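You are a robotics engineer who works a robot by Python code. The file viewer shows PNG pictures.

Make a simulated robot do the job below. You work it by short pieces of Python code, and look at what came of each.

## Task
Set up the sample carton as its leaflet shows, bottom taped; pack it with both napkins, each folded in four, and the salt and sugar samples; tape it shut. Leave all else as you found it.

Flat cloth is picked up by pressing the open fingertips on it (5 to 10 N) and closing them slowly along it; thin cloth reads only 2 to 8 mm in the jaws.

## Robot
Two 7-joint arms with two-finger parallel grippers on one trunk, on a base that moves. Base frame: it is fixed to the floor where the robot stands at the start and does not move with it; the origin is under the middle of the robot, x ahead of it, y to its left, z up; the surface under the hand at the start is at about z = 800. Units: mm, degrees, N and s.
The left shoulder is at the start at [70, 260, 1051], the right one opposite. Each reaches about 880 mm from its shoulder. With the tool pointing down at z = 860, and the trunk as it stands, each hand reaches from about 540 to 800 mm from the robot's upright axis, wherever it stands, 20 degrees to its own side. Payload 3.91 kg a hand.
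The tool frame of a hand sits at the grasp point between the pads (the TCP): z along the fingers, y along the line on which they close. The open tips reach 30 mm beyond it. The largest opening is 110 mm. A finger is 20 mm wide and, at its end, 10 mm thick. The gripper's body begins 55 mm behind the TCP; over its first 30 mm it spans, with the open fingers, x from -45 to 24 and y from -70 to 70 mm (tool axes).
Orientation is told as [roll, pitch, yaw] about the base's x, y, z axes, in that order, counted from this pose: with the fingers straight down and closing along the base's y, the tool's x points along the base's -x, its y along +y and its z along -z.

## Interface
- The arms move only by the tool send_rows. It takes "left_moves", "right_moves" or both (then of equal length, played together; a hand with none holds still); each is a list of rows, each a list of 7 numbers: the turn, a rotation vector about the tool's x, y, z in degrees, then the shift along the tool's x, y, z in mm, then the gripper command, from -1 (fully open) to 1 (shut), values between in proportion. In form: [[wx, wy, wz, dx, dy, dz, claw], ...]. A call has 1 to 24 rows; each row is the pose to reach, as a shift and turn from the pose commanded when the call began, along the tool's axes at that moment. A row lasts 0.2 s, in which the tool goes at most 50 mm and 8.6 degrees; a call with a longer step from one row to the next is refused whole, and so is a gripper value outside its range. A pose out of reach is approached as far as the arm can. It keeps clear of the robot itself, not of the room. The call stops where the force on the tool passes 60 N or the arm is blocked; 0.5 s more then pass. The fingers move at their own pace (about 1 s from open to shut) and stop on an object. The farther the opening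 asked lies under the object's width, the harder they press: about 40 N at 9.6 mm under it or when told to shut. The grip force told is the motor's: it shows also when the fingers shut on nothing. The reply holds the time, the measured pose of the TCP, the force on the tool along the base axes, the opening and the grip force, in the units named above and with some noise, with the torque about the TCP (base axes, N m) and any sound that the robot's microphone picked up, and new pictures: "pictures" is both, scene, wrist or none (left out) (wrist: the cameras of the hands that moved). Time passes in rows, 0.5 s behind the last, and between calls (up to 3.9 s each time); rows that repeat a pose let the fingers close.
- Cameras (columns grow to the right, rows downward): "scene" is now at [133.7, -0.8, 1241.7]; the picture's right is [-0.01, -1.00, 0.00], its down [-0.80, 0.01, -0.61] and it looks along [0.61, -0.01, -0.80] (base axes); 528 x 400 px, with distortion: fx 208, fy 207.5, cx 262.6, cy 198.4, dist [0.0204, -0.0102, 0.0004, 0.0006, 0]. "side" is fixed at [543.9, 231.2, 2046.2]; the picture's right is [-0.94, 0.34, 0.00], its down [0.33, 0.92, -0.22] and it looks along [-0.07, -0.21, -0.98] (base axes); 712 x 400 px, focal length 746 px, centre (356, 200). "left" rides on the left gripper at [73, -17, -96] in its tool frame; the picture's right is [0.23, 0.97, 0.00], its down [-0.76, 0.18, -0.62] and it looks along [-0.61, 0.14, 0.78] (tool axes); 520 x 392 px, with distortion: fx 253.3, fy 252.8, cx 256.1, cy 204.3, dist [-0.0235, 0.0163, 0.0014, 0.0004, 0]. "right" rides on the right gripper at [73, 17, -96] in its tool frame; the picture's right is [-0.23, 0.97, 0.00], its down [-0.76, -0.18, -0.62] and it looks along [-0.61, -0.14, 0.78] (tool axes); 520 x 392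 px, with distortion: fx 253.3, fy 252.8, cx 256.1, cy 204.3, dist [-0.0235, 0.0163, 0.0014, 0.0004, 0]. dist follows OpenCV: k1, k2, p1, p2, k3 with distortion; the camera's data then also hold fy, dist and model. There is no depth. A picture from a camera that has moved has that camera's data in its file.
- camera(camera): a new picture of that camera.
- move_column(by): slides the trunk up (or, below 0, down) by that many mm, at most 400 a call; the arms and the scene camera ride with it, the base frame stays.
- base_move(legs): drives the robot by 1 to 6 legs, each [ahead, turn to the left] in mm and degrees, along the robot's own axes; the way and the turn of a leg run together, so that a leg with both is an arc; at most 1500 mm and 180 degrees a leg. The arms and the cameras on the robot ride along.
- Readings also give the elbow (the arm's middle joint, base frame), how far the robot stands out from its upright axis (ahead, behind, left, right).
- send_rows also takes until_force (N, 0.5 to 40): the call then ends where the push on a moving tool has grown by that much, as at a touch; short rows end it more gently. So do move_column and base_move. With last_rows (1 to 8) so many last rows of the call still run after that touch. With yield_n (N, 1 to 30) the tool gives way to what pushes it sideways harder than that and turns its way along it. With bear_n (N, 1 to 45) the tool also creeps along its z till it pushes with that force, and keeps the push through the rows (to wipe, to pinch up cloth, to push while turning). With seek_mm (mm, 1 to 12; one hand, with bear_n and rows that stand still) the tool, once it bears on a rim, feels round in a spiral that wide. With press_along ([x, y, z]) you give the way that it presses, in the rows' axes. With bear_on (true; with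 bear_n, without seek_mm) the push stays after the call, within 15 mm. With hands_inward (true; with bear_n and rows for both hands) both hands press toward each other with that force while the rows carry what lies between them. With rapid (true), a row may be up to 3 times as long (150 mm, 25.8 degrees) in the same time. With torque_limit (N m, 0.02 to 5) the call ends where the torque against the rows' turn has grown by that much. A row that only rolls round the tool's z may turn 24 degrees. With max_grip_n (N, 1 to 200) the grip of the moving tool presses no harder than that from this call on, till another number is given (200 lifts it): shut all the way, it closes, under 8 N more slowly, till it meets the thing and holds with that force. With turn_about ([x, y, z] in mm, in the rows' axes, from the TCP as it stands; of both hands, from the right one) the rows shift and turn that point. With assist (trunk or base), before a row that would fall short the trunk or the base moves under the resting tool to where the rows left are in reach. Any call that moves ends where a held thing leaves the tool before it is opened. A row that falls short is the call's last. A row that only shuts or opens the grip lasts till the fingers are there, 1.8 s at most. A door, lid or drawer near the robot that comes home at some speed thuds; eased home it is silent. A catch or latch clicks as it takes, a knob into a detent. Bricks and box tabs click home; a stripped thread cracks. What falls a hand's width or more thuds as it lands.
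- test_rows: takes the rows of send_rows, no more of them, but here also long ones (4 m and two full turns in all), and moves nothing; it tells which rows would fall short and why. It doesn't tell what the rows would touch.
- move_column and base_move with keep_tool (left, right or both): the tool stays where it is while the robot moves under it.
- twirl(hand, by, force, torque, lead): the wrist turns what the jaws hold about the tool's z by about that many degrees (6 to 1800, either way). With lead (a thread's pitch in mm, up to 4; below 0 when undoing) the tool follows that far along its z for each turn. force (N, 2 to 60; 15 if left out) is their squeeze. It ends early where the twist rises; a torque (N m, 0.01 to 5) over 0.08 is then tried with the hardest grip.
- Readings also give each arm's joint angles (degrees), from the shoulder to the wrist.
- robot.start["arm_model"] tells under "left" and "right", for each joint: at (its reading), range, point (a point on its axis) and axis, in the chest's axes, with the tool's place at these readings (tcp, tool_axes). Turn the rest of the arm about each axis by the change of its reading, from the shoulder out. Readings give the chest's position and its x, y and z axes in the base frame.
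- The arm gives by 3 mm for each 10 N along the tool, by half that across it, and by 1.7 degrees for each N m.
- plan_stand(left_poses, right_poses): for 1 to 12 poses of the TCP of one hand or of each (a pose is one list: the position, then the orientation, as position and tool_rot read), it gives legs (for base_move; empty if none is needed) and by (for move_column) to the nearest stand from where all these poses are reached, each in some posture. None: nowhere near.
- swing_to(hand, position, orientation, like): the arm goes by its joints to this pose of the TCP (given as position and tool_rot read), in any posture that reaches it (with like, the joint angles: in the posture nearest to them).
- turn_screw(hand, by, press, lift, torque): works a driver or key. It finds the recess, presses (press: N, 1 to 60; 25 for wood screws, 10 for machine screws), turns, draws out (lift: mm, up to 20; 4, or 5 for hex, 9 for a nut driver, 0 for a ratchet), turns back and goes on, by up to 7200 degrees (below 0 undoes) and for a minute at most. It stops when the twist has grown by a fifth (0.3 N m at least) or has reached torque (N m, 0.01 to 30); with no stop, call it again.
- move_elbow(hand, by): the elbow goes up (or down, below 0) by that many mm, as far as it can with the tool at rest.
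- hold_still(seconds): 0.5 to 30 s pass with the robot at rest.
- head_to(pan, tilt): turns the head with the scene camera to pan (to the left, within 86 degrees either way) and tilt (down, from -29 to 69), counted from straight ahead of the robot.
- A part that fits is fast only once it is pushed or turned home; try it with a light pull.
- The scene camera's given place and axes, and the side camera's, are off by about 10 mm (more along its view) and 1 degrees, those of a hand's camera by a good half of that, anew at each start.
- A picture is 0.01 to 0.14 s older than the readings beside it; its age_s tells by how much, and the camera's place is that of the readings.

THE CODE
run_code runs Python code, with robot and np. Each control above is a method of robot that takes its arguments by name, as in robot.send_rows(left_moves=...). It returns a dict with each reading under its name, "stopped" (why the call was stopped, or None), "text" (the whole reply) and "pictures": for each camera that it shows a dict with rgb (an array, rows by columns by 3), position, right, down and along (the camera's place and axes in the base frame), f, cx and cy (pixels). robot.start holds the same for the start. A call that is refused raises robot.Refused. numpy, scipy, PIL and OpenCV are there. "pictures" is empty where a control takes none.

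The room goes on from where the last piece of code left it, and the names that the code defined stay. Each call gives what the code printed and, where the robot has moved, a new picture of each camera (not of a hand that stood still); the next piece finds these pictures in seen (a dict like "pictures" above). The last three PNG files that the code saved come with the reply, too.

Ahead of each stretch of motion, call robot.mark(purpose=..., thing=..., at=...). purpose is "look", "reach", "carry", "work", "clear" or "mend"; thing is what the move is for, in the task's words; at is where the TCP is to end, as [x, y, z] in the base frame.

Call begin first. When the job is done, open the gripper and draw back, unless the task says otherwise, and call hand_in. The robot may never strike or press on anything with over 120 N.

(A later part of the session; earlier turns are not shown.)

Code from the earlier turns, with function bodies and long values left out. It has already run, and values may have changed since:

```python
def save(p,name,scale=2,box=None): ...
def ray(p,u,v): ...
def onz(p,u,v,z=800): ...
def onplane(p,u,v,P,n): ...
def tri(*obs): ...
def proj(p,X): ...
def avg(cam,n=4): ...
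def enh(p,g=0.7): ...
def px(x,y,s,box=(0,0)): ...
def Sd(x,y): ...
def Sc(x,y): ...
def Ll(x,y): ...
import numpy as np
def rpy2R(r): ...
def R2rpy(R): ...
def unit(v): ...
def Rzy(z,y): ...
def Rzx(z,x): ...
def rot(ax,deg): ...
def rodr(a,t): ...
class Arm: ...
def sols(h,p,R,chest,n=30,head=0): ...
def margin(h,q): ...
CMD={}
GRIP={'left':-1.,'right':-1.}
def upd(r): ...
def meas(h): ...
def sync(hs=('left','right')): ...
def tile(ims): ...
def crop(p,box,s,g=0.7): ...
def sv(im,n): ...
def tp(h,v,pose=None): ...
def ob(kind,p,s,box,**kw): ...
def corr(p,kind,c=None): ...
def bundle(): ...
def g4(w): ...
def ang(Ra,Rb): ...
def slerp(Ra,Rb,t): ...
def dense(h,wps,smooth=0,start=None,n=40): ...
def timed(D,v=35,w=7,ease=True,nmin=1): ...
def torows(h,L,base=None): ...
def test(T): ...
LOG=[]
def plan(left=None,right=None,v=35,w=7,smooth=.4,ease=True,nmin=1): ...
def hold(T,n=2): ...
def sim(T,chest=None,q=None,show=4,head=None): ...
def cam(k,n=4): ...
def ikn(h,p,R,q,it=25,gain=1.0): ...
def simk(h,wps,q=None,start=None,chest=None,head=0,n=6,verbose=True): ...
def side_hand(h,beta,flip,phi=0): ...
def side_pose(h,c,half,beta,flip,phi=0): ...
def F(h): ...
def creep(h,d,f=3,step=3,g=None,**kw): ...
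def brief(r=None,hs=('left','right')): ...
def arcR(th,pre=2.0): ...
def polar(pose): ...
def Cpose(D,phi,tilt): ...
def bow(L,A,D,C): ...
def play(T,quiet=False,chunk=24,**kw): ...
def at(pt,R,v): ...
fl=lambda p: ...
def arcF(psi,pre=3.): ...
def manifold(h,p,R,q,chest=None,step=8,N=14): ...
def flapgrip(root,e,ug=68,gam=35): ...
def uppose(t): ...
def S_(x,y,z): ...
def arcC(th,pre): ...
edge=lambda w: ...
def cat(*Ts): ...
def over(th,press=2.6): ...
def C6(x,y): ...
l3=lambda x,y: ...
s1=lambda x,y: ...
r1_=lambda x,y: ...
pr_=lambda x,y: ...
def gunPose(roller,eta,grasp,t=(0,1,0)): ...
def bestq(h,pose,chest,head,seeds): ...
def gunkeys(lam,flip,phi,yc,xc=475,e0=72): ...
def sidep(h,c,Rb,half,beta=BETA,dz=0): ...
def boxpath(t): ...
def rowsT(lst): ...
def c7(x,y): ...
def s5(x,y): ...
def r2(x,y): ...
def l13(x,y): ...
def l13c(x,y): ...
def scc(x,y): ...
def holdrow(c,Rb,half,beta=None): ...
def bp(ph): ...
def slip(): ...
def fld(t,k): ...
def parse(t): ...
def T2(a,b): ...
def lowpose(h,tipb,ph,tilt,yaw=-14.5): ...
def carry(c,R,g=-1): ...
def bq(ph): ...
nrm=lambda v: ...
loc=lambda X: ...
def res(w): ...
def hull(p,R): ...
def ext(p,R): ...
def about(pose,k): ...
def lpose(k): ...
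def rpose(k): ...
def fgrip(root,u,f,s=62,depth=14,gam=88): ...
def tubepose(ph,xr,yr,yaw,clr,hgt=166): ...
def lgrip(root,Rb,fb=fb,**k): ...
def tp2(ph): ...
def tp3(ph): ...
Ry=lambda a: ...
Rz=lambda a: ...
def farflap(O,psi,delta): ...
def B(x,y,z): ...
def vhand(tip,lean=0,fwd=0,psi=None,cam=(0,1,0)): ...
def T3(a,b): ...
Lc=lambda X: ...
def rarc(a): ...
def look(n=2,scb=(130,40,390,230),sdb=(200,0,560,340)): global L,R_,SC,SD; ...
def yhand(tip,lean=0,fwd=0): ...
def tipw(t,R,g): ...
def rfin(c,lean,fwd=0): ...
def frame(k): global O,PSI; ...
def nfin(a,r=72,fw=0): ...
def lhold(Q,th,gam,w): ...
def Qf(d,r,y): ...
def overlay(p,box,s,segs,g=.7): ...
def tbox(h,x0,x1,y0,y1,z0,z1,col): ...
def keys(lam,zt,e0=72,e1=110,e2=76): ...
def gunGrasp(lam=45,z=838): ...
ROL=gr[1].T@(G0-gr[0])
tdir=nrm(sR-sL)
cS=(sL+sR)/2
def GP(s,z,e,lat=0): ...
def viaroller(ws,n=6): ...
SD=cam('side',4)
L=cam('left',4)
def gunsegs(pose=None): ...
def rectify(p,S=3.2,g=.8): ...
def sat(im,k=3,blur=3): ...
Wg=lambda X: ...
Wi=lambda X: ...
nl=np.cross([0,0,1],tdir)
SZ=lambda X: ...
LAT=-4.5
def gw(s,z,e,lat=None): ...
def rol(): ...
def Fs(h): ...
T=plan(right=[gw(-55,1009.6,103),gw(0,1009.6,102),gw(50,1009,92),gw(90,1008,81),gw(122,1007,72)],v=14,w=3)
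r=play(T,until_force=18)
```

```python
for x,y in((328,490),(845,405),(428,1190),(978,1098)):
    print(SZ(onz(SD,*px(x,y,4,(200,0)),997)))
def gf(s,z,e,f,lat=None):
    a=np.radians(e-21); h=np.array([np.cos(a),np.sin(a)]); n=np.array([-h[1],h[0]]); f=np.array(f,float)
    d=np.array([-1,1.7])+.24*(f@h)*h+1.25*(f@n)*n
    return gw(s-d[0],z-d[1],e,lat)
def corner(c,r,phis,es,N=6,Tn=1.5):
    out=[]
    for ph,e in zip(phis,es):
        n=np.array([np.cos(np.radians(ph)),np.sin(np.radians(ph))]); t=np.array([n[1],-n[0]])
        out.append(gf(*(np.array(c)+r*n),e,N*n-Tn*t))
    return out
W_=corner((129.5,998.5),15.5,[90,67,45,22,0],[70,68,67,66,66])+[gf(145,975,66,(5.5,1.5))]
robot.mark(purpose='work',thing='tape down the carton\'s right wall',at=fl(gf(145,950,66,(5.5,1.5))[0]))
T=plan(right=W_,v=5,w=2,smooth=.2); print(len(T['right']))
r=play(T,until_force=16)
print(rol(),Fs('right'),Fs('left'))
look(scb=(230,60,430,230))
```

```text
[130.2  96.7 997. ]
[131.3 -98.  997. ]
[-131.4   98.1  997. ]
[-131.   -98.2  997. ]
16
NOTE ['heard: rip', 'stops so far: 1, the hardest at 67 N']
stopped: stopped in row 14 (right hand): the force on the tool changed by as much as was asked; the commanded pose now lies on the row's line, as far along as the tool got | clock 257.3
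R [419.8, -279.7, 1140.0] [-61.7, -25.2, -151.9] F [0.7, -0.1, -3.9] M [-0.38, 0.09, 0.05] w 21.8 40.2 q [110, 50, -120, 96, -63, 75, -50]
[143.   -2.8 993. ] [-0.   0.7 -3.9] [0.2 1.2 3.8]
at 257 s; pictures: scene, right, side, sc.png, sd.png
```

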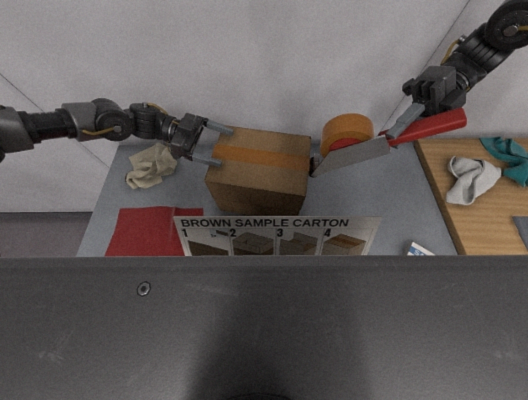

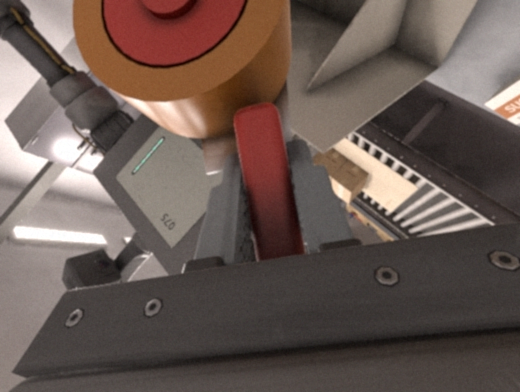

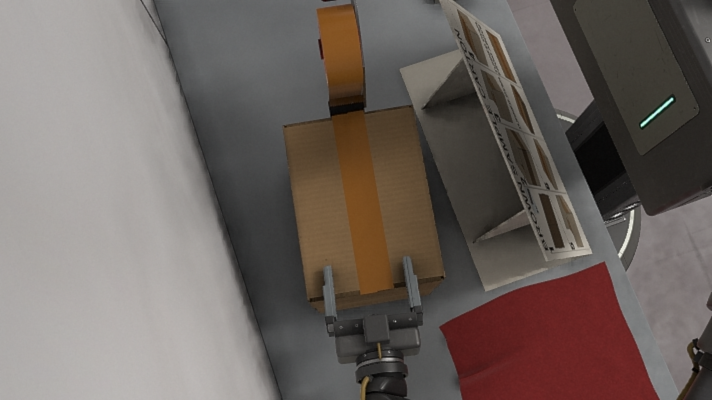

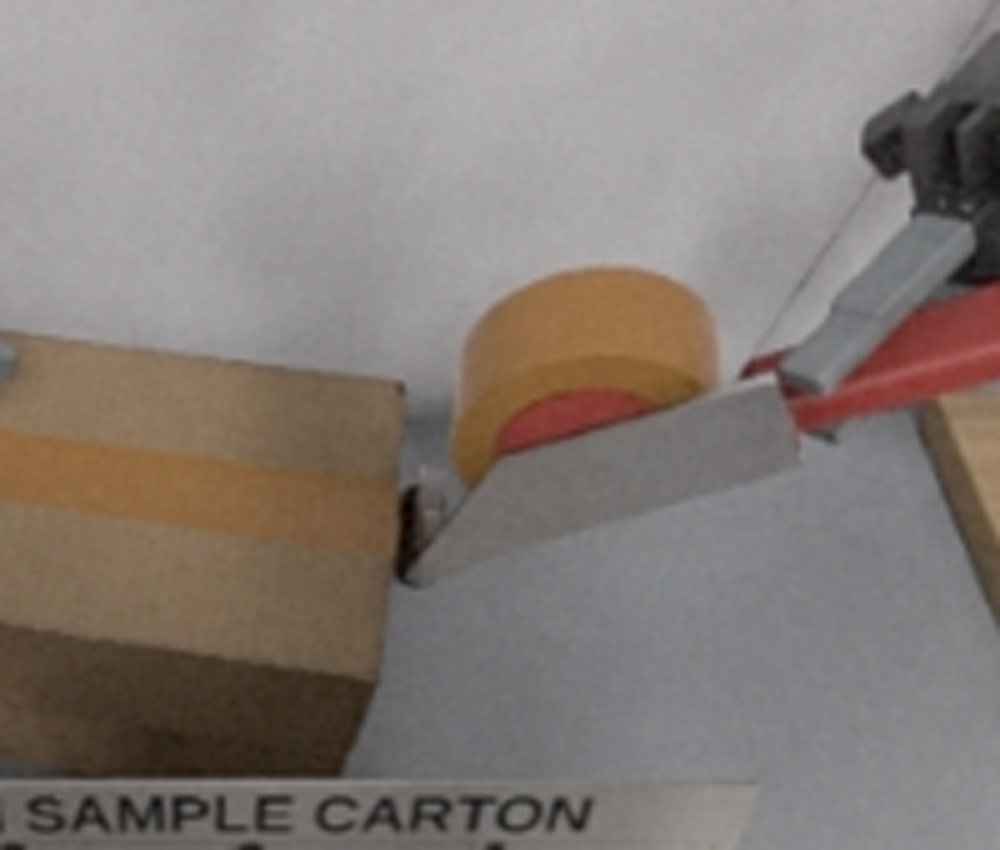

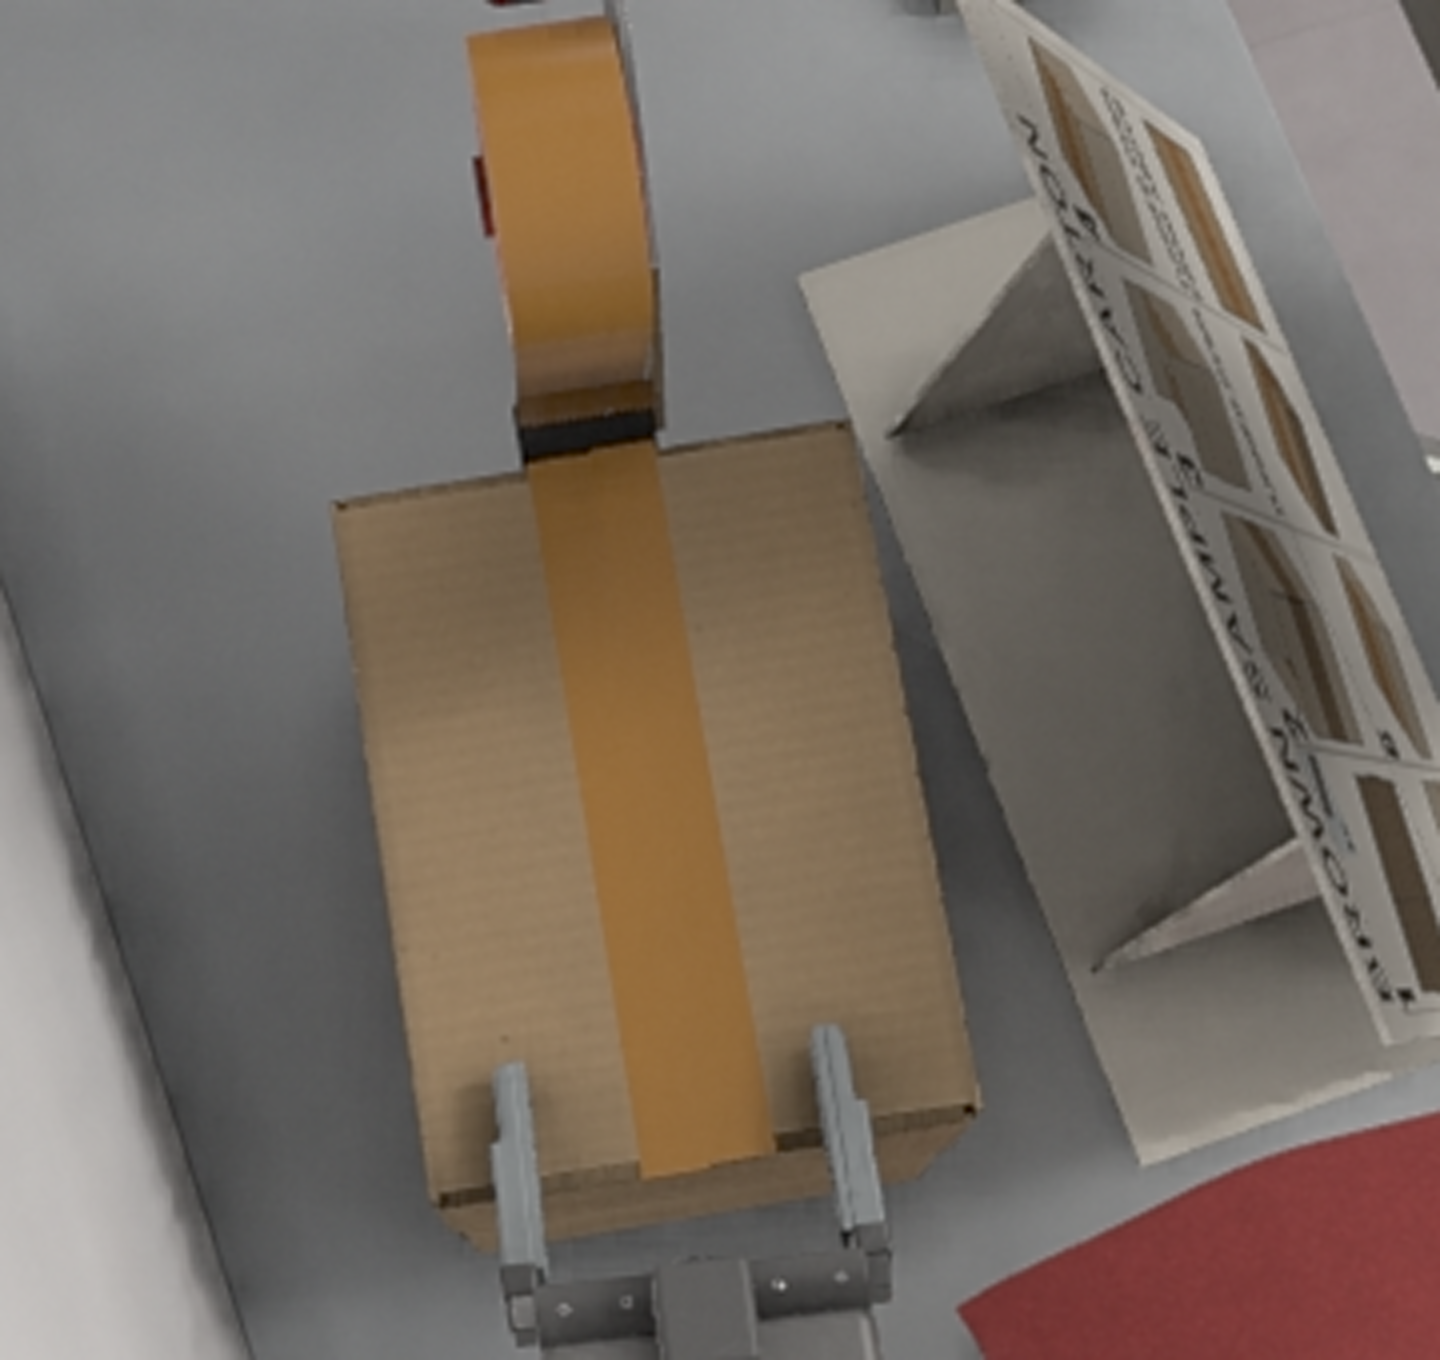

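```python
print(LOG[-1]); print(LOG[-2])
print(SZ(meas('left')[0]),SZ(CMD['left'][0]))
for x,y in((331,502),(850,421),(432,1208),(982,1112)):
    print(SZ(onz(SD,*px(x,y,4,(200,0)),997)))
for i,(p_,R_2,g) in enumerate(T['right']): print(i+1,SZ(p_+R_2@ROL))
sv(crop(L,(0,0,520,392),2.5),'l.png')
```

```text
clock: 257.3
left_position: [496.2, 127.3, 1015.3]
left_tool_rot: [0.1, -76.5, -102.8]
left_wrist_force: [1.1, -0.4, 3.8]
left_moment: [-0.04, 0.01, -0.12]
left_gripper_width: 100.2
left_finger_force: 0.0
left_joint angles: [78.2, 44.9, -108.8, 93.9, -6.6, 47.8, 57.8]
left_elbow: [351.0, 506.0, 1209.0]
right_position: [419.8, -279.7, 1140.0]
right_tool_rot: [-61.7, -25.2, -151.9]
right_wrist_force: [0.7, -0.1, -3.9]
right_moment: [-0.38, 0.09, 0.05]
right_gripper_width: 21.8
right_finger_force: 40.2
right_joint angles: [110.0, 50.3, -120.3, 96.3, -62.8, 75.2, -49.6]
right_elbow: [321.0, -535.0, 1353.0]
right joints allow a turn about the tool's z of: [230.0, -140.0]
trunk travel left (down, up): [-789.0, 151.0]
robot x, y, heading: [2.2, -6.1, 0.1]
stands out: [600.0, 280.0, 580.0, 620.0]
chest position: [0.3, 0.1, 1278.1]
chest axes: [[1.0, -0.0006, -0.0002], [0.0006, 1.0, -0.0001], [0.0002, 0.0001, 1.0]]
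head pan, tilt: [0.1, 63.9]
heard: rip
stops so far: 1, the hardest at 67 N
stopped in row 14 (right hand): the force on the tool changed by as much as was asked; the commanded pose now lies on the row's line, as far along as the tool got
clock: 254.0
left_position: [494.8, 126.1, 1015.0]
left_tool_rot: [0.4, -76.4, -103.1]
left_wrist_force: [1.1, -0.6, 17.3]
left_moment: [-0.39, 0.22, -0.12]
left_gripper_width: 100.2
left_finger_force: 0.0
left_joint angles: [78.2, 44.8, -109.0, 93.7, -6.4, 47.8, 57.8]
left_elbow: [352.0, 505.0, 1209.0]
right_position: [424.4, -241.6, 1171.7]
right_tool_rot: [-57.8, -27.9, -153.9]
right_wrist_force: [1.0, 0.9, 3.8]
right_moment: [0.8, -0.09, 0.0]
right_gripper_width: 21.8
right_finger_force: 40.0
right_joint angles: [109.8, 47.9, -112.0, 98.5, -61.8, 72.9, -36.5]
right_elbow: [332.0, -522.0, 1361.0]
right joints allow a turn about the tool's z of: [210.0, -160.0]
trunk travel left (down, up): [-789.0, 151.0]
robot x, y, heading: [2.2, -6.1, -0.0]
stands out: [600.0, 280.0, 580.0, 600.0]
chest position: [-1.9, -0.3, 1278.4]
chest axes: [[1.0, -0.0015, 0.0016], [0.0015, 1.0, 0.0002], [-0.0016, -0.0002, 1.0]]
head pan, tilt: [0.1, 63.9]
heard: rip, rip, rip, rip, rip, rip, rip
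stops so far: 1, the hardest at 67 N
[-127.5    8.2 1015.3] [-124.2    7.3 1008. ]
[125.4  96.2 997. ]
[124.8 -98.7 997. ]
[-137.8   97.7  997. ]
[-136.1  -98.7  997. ]
1 [ 123.3   -4.5 1007. ]
2 [ 126.    -4.5 1007.1]
3 [ 129.3   -4.5 1007.3]
4 [ 132.6   -4.5 1007.4]
5 [ 135.4   -4.5 1007.4]
6 [ 137.3   -4.5 1007.3]
7 [ 139.2   -4.5 1007. ]
8 [ 141.3   -4.5 1005.8]
9 [ 142.4   -4.5 1003.8]
10 [ 142.6   -4.5 1000.4]
11 [142.3  -4.5 995.5]
12 [142.4  -4.5 990.6]
13 [142.5  -4.5 985.7]
14 [142.6  -4.5 980.8]
15 [142.6  -4.5 976.9]
16 [142.7  -4.5 975. ]
at 257 s; pictures: l.png
```

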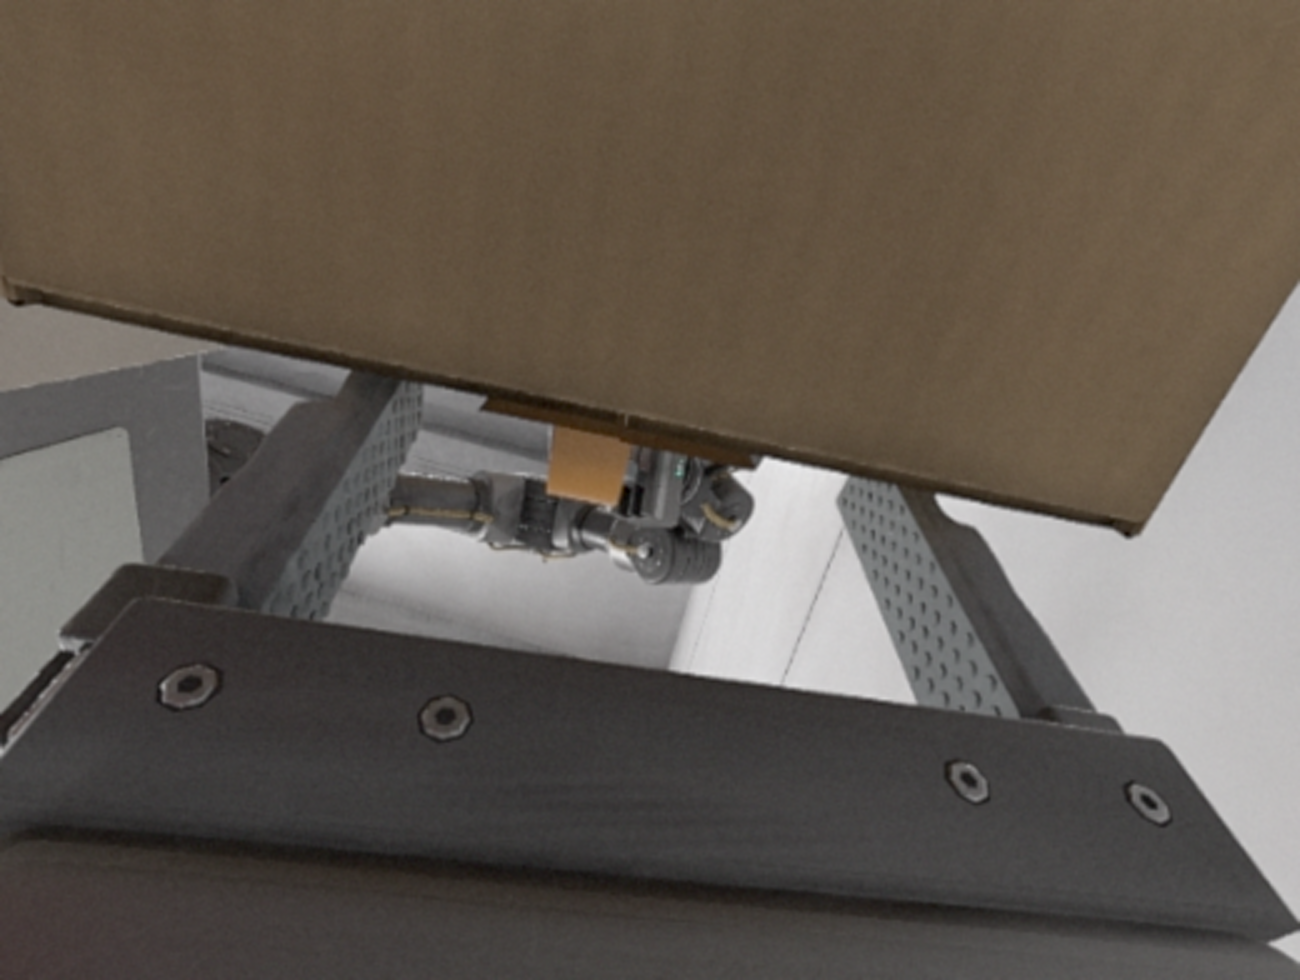

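```python
sync(['left']) if False else None
CMD['left']=meas('left'); pl_,Rl_=CMD['left']
robot.mark(purpose='work',thing='tape down the carton\'s right wall',at=fl(gf(139.6,950,66,(4,1.5))[0]))
T=plan(left=[(pl_+[0,0,-4],Rl_,GRIP['left']),(pl_+[0,0,-7],Rl_,GRIP['left'])],right=[gw(141.5,991,66),gf(139.6,988,66,(4,.5))],v=3,w=2)
r=play(T)
print(rol(),Fs('right'),Fs('left'))
if np.linalg.norm(Fs('right')-[0,.5,-4])<9:
    T=plan(right=[gf(139.6,972,66,(4,1.5))],v=5,w=2)
    r=play(T); print(rol(),Fs('right'),Fs('left'))
look(scb=(230,60,430,230))
```

```text
NOTE ['stops so far: 1, the hardest at 67 N']
stopped: None | clock 258.6
L [495.3, 124.5, 1014.6] [0.6, -77.3, -103.5] F [1.2, -0.4, 18.2] M [-0.4, 0.31, -0.14] w 100.2 0.1 q [77, 45, -108, 93, -6, 49, 58]
R [417.8, -276.1, 1137.0] [-61.5, -26.1, -152.0] F [0.2, -4.3, -2.5] M [-0.74, 0.19, 0.15] w 21.8 39.7 q [109, 50, -119, 96, -62, 75, -48]
[141.6  -6.9 988.3] [ 4.2  1.  -2.5] [ 0.2  1.3 18.2]
NOTE ['heard: rip', 'stops so far: 1, the hardest at 67 N']
stopped: None | clock 259.8
R [417.6, -276.4, 1119.4] [-61.6, -26.0, -151.9] F [0.1, -3.3, -2.8] M [-0.68, 0.17, 0.15] w 21.8 39.6 q [107, 50, -120, 96, -62, 74, -49]
[141.6  -7.1 971. ] [ 3.2  0.7 -2.8] [ 0.2  1.  18.3]
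at 260 s; pictures: scene, right, side, sc.png, sd.png
```

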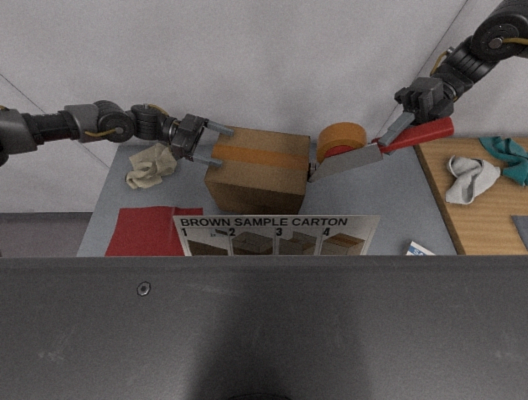

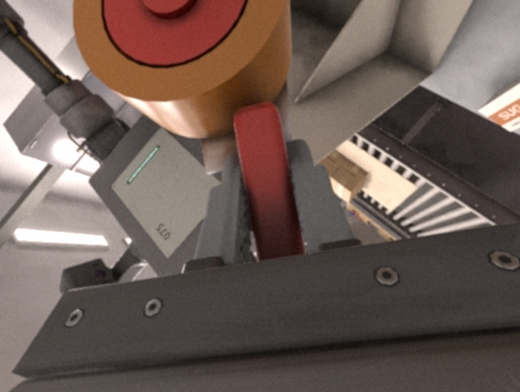

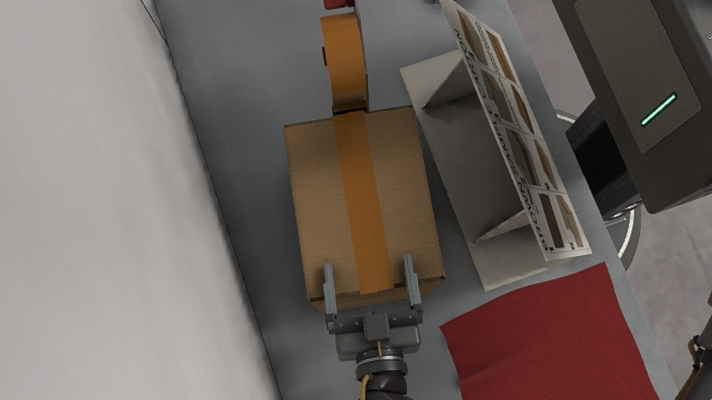

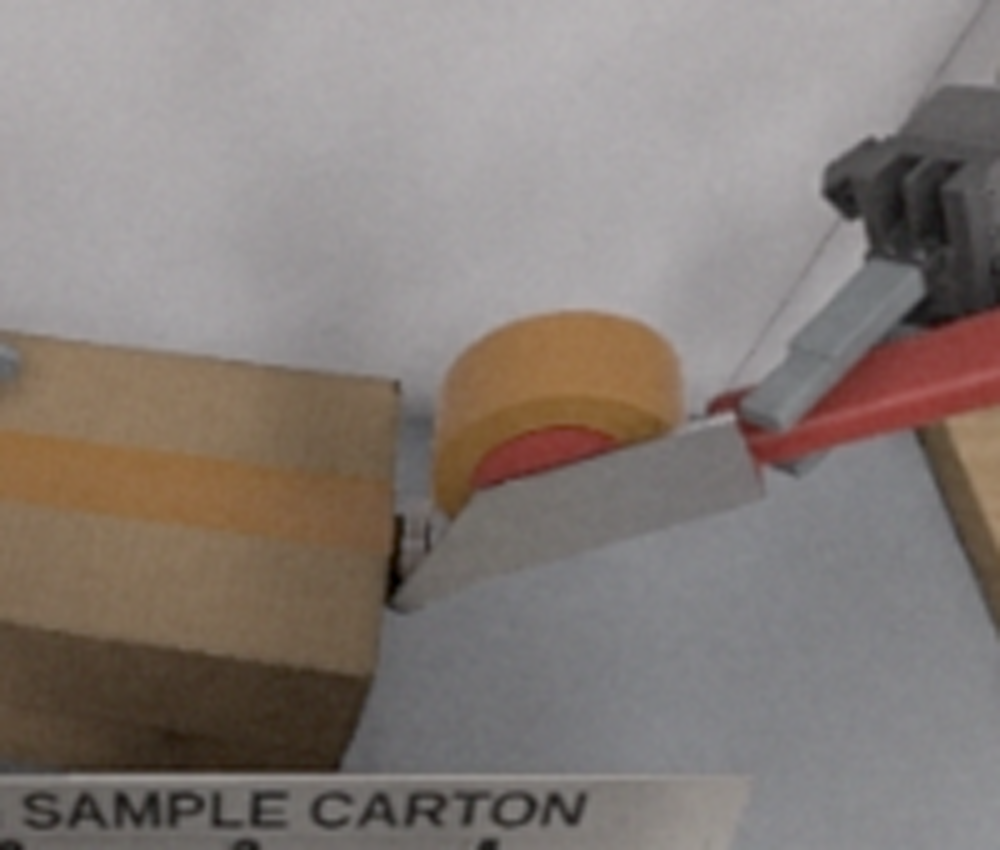

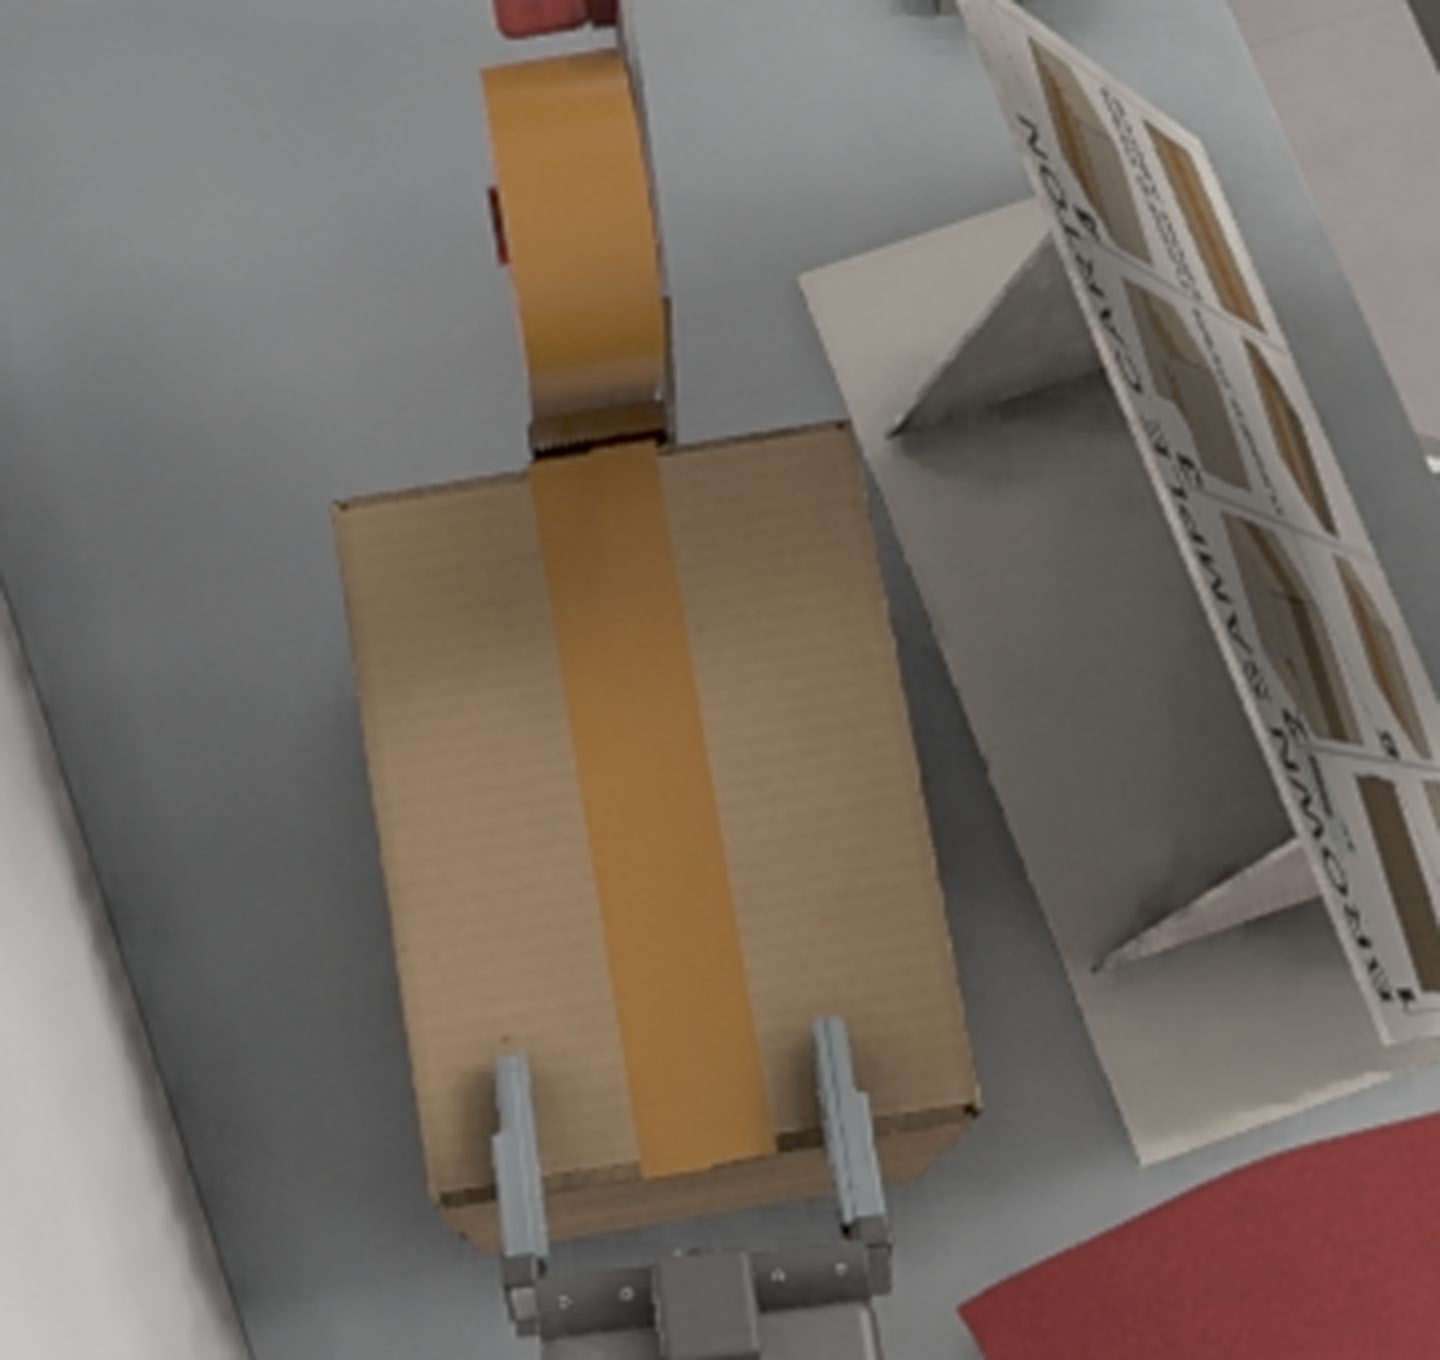

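```python
robot.mark(purpose='work',thing='tape down the right wall, then cut with the gun\'s blade',at=fl(gw(138,950,92,-2.5)[0]))
LAT=-2.5
T=plan(right=[gw(137.3,950,66)],v=6,w=2)
r=play(T); print(rol(),Fs('right'),Fs('left'))
T=plan(right=viaroller([((lambda w:w[0]+w[1]@ROL)(gw(137.5,948,90)),gw(137.5,948,90)[1])]),v=15,w=4)
r=play(T); print(rol(),Fs('right'),Fs('left'))
look(scb=(230,60,430,230))
```

```text
NOTE ['heard: rip', 'stops so far: 1, the hardest at 67 N']
stopped: None | clock 261.3
R [419.8, -276.1, 1098.9] [-61.5, -26.2, -151.9] F [-0.2, -4.4, -2.1] M [-0.8, 0.22, 0.23] w 21.8 40.5 q [105, 49, -121, 94, -60, 73, -51]
[141.4  -5.4 950.1] [ 4.4  0.6 -2.1] [ 0.1  1.3 18.1]
NOTE ['heard: snap', 'stops so far: 1, the hardest at 67 N']
stopped: None | clock 263.4
R [432.4, -204.8, 1142.6] [-36.8, -39.1, -165.6] F [-0.9, -5.0, -2.3] M [-0.84, 0.31, 0.13] w 21.8 39.9 q [110, 36, -114, 96, -69, 66, -27]
[143.   -5.2 948.6] [ 5.1  0.  -2.3] [-0.1  1.3 18.2]
at 263 s; pictures: scene, right, side, sc.png, sd.png
```

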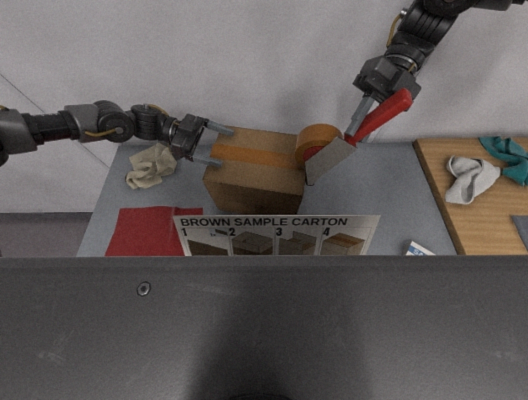

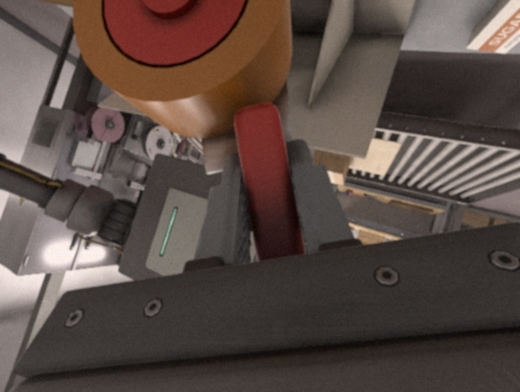

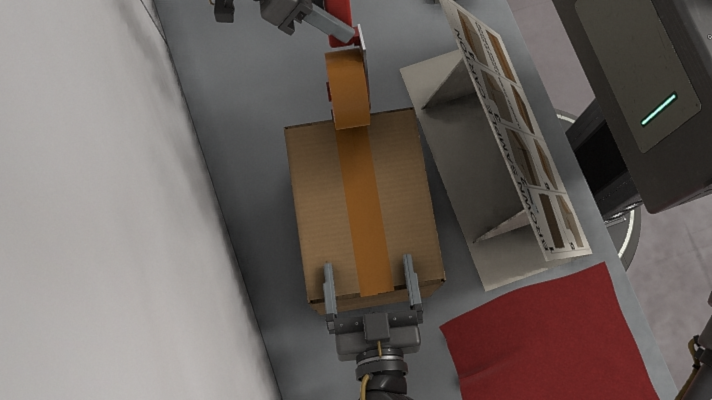

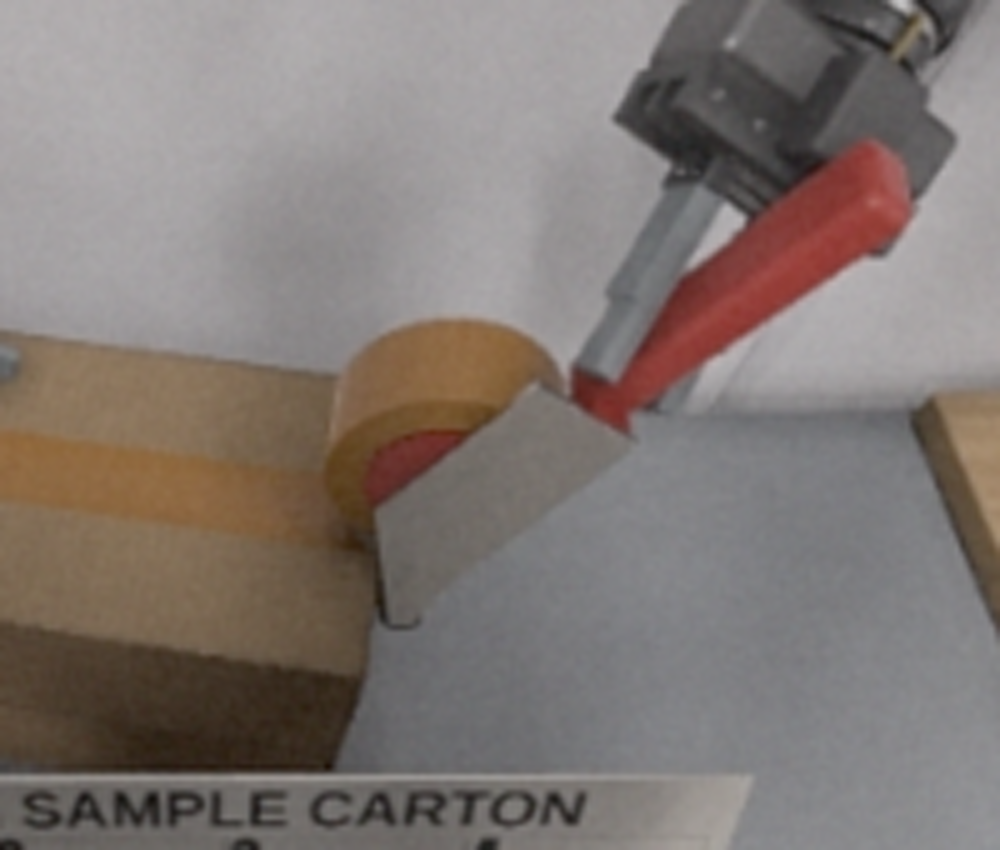

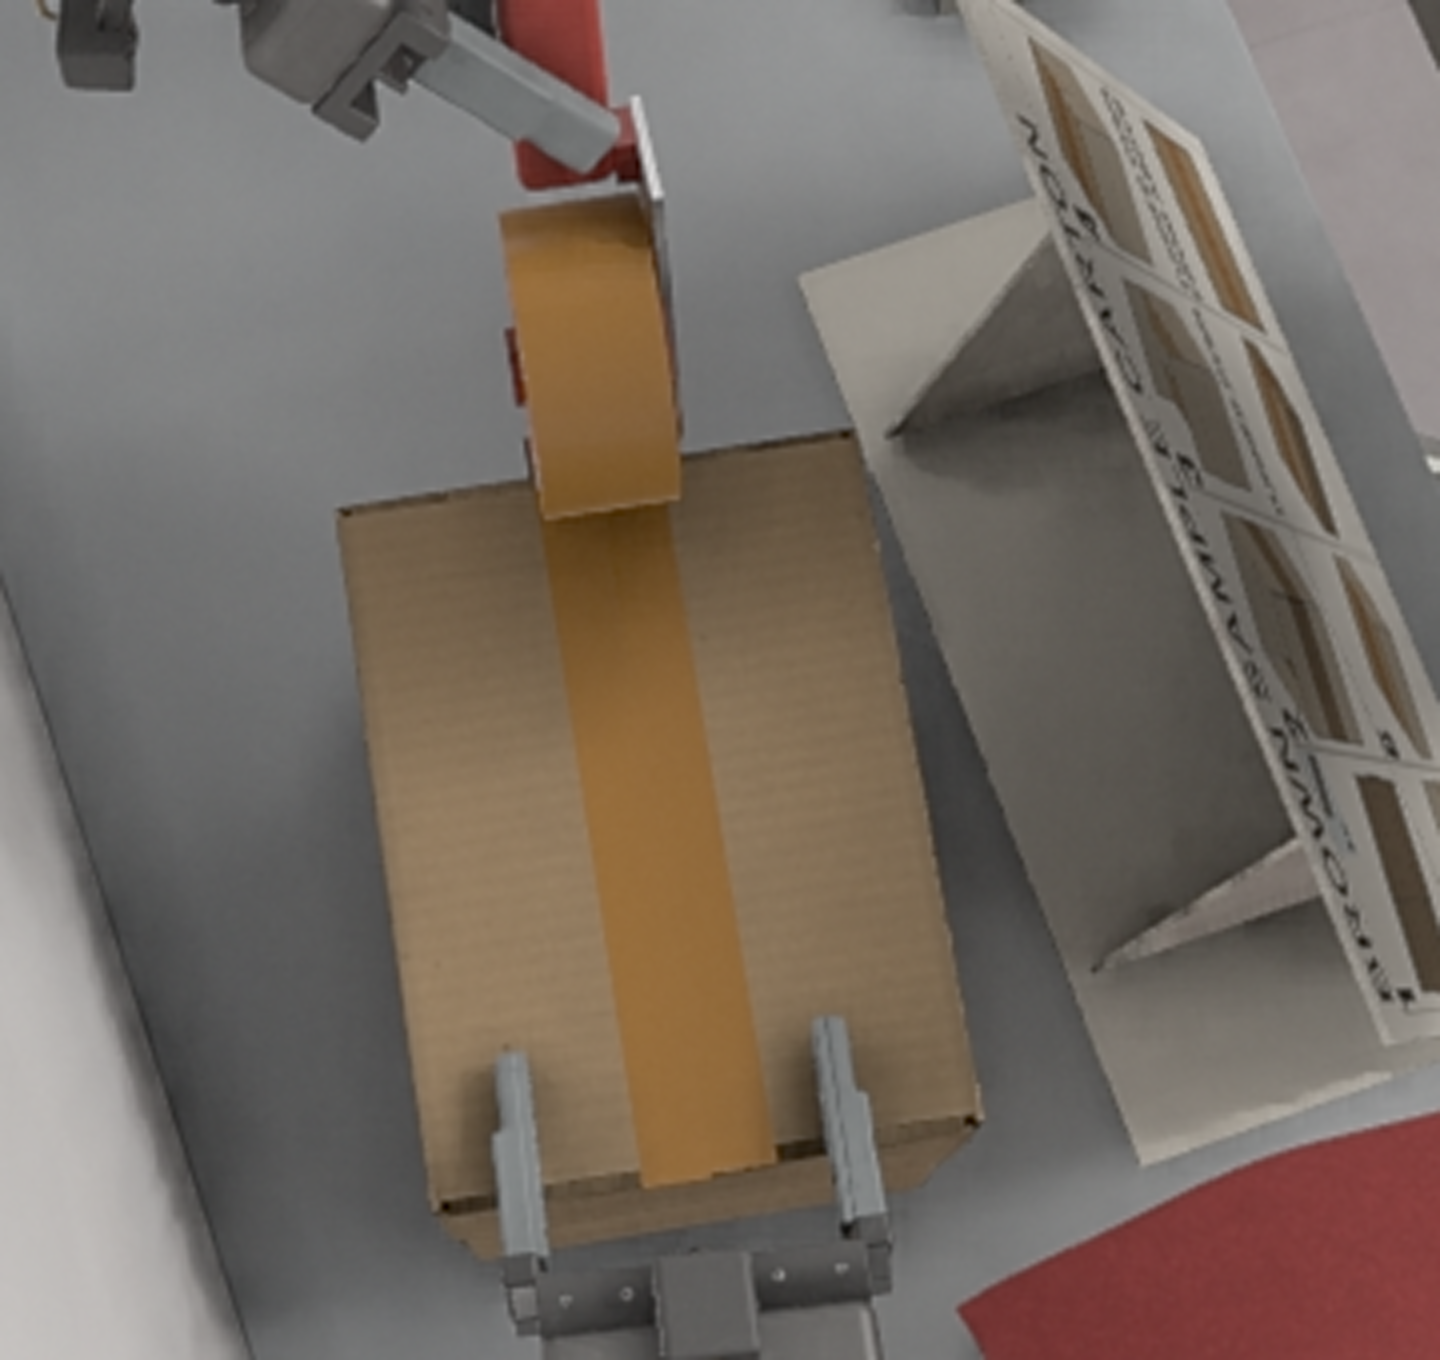

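```python
def SW(s,lat,z): return cS+s*tdir+lat*nl+[0,0,z]
def lpress(s,lat,z,yaw=30,pitch=22,w=10):
    d=np.cos(np.radians(yaw))*tdir+np.sin(np.radians(yaw))*nl; zt=np.cos(np.radians(pitch))*d+np.array([0,0,-np.sin(np.radians(pitch))])
    R=Rzx(zt,[0,0,-1]); return SW(s,lat,z)-R@[10,0,30],R,g4(w)
def rw(w): return (w[0]+w[1]@ROL,w[1])
# put the kept command back on the true one
p_,R_2=CMD['right']; print(SZ(p_+R_2@ROL))
WL=[(CMD['left'][0]+[0,0,18],CMD['left'][1],GRIP['left']),lpress(-90,-45,1016,18,19,50),lpress(-78,-72,1008),lpress(-78,-72,993)]
simk('left',WL)
WR=viaroller([rw(gw(165,955,88)),rw(gw(168,1030,95)),rw(gw(100,1050,102)),rw(gw(-130,1050,112)),rw(gw(-180,1020,118)),rw(gw(-178,945,118))],n=1)
simk('right',WR)
robot.mark(purpose='clear',thing='tape gun off the cut strip',at=fl(gw(168,1010,93)[0]))
T=plan(right=[gw(160,950,89),gw(170,965,90),gw(170,1010,93)],v=15,w=4)
r=play(T,until_force=12); print(rol(),Fs('right'),Fs('left'))
look(scb=(230,60,430,230))
```

```text
[137.5  -2.5 948. ]
  l 1 err 0 marg 44 [62, 45, -75, 92, -40, 45, 44] el [ 328.  504. 1149.] j5 [ 510.  359. 1122.] j6 [ 537.  308. 1071.]
  l 2 err 0 marg 22 [41, 54, -54, 122, -36, 10, 59] el [ 241.  550. 1107.] j5 [ 390.  371. 1128.] j6 [ 410.  303. 1097.]
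  l 3 err 0 marg 9 [40, 58, -62, 135, -25, -12, 63] el [ 224.  564. 1114.] j5 [ 331.  355. 1121.] j6 [ 341.  282. 1100.]
  l 4 err 0 marg 9 [33, 56, -56, 133, -27, -12, 60] el [ 212.  557. 1092.] j5 [ 329.  355. 1106.] j6 [ 341.  282. 1085.]
  r 1 err 0 marg 21 [115, 39, -123, 98, -63, 69, -30] el [ 357. -477. 1397.] j5 [ 523. -324. 1335.] j6 [ 548. -327. 1261.]
  r 2 err 0 marg 18 [128, 30, -129, 95, -62, 80, -24] el [ 346. -432. 1473.] j5 [ 516. -281. 1418.] j6 [ 554. -292. 1352.]
  r 3 err 0 marg 19 [128, 18, -124, 88, -57, 83, -8] el [ 371. -353. 1489.] j5 [ 526. -184. 1444.] j6 [ 574. -186. 1383.]
  r 4 err 0 marg 4 [111, -19, -126, 36, 12, 105, 69] el [ 402. -116. 1387.] j5 [ 580.   35. 1386.] j6 [ 626.   98. 1389.]
  r 5 err 54 marg 3 [109, -20, -130, 38, 25, 95, 84] el [ 404. -110. 1371.] j5 [ 577.   46. 1349.] j6 [ 609.  116. 1357.]
  r 6 err 54 marg 3 [104, -20, -135, 42, 25, 89, 78] el [ 411. -112. 1342.] j5 [ 579.   42. 1287.] j6 [ 611.  113. 1285.]
NOTE ['stops so far: 1, the hardest at 67 N']
stopped: None | clock 267.3
R [428.9, -225.6, 1207.7] [-34.6, -39.8, -167.3] F [0.6, -0.1, -4.1] M [-0.25, 0.06, 0.02] w 21.8 39.5 q [121, 34, -120, 95, -74, 75, -31]
[ 170.2   -4.4 1011.6] [-0.   0.6 -4.1] [-0.2  1.4 18.8]
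at 267 s; pictures: scene, right, side, sc.png, sd.png
```

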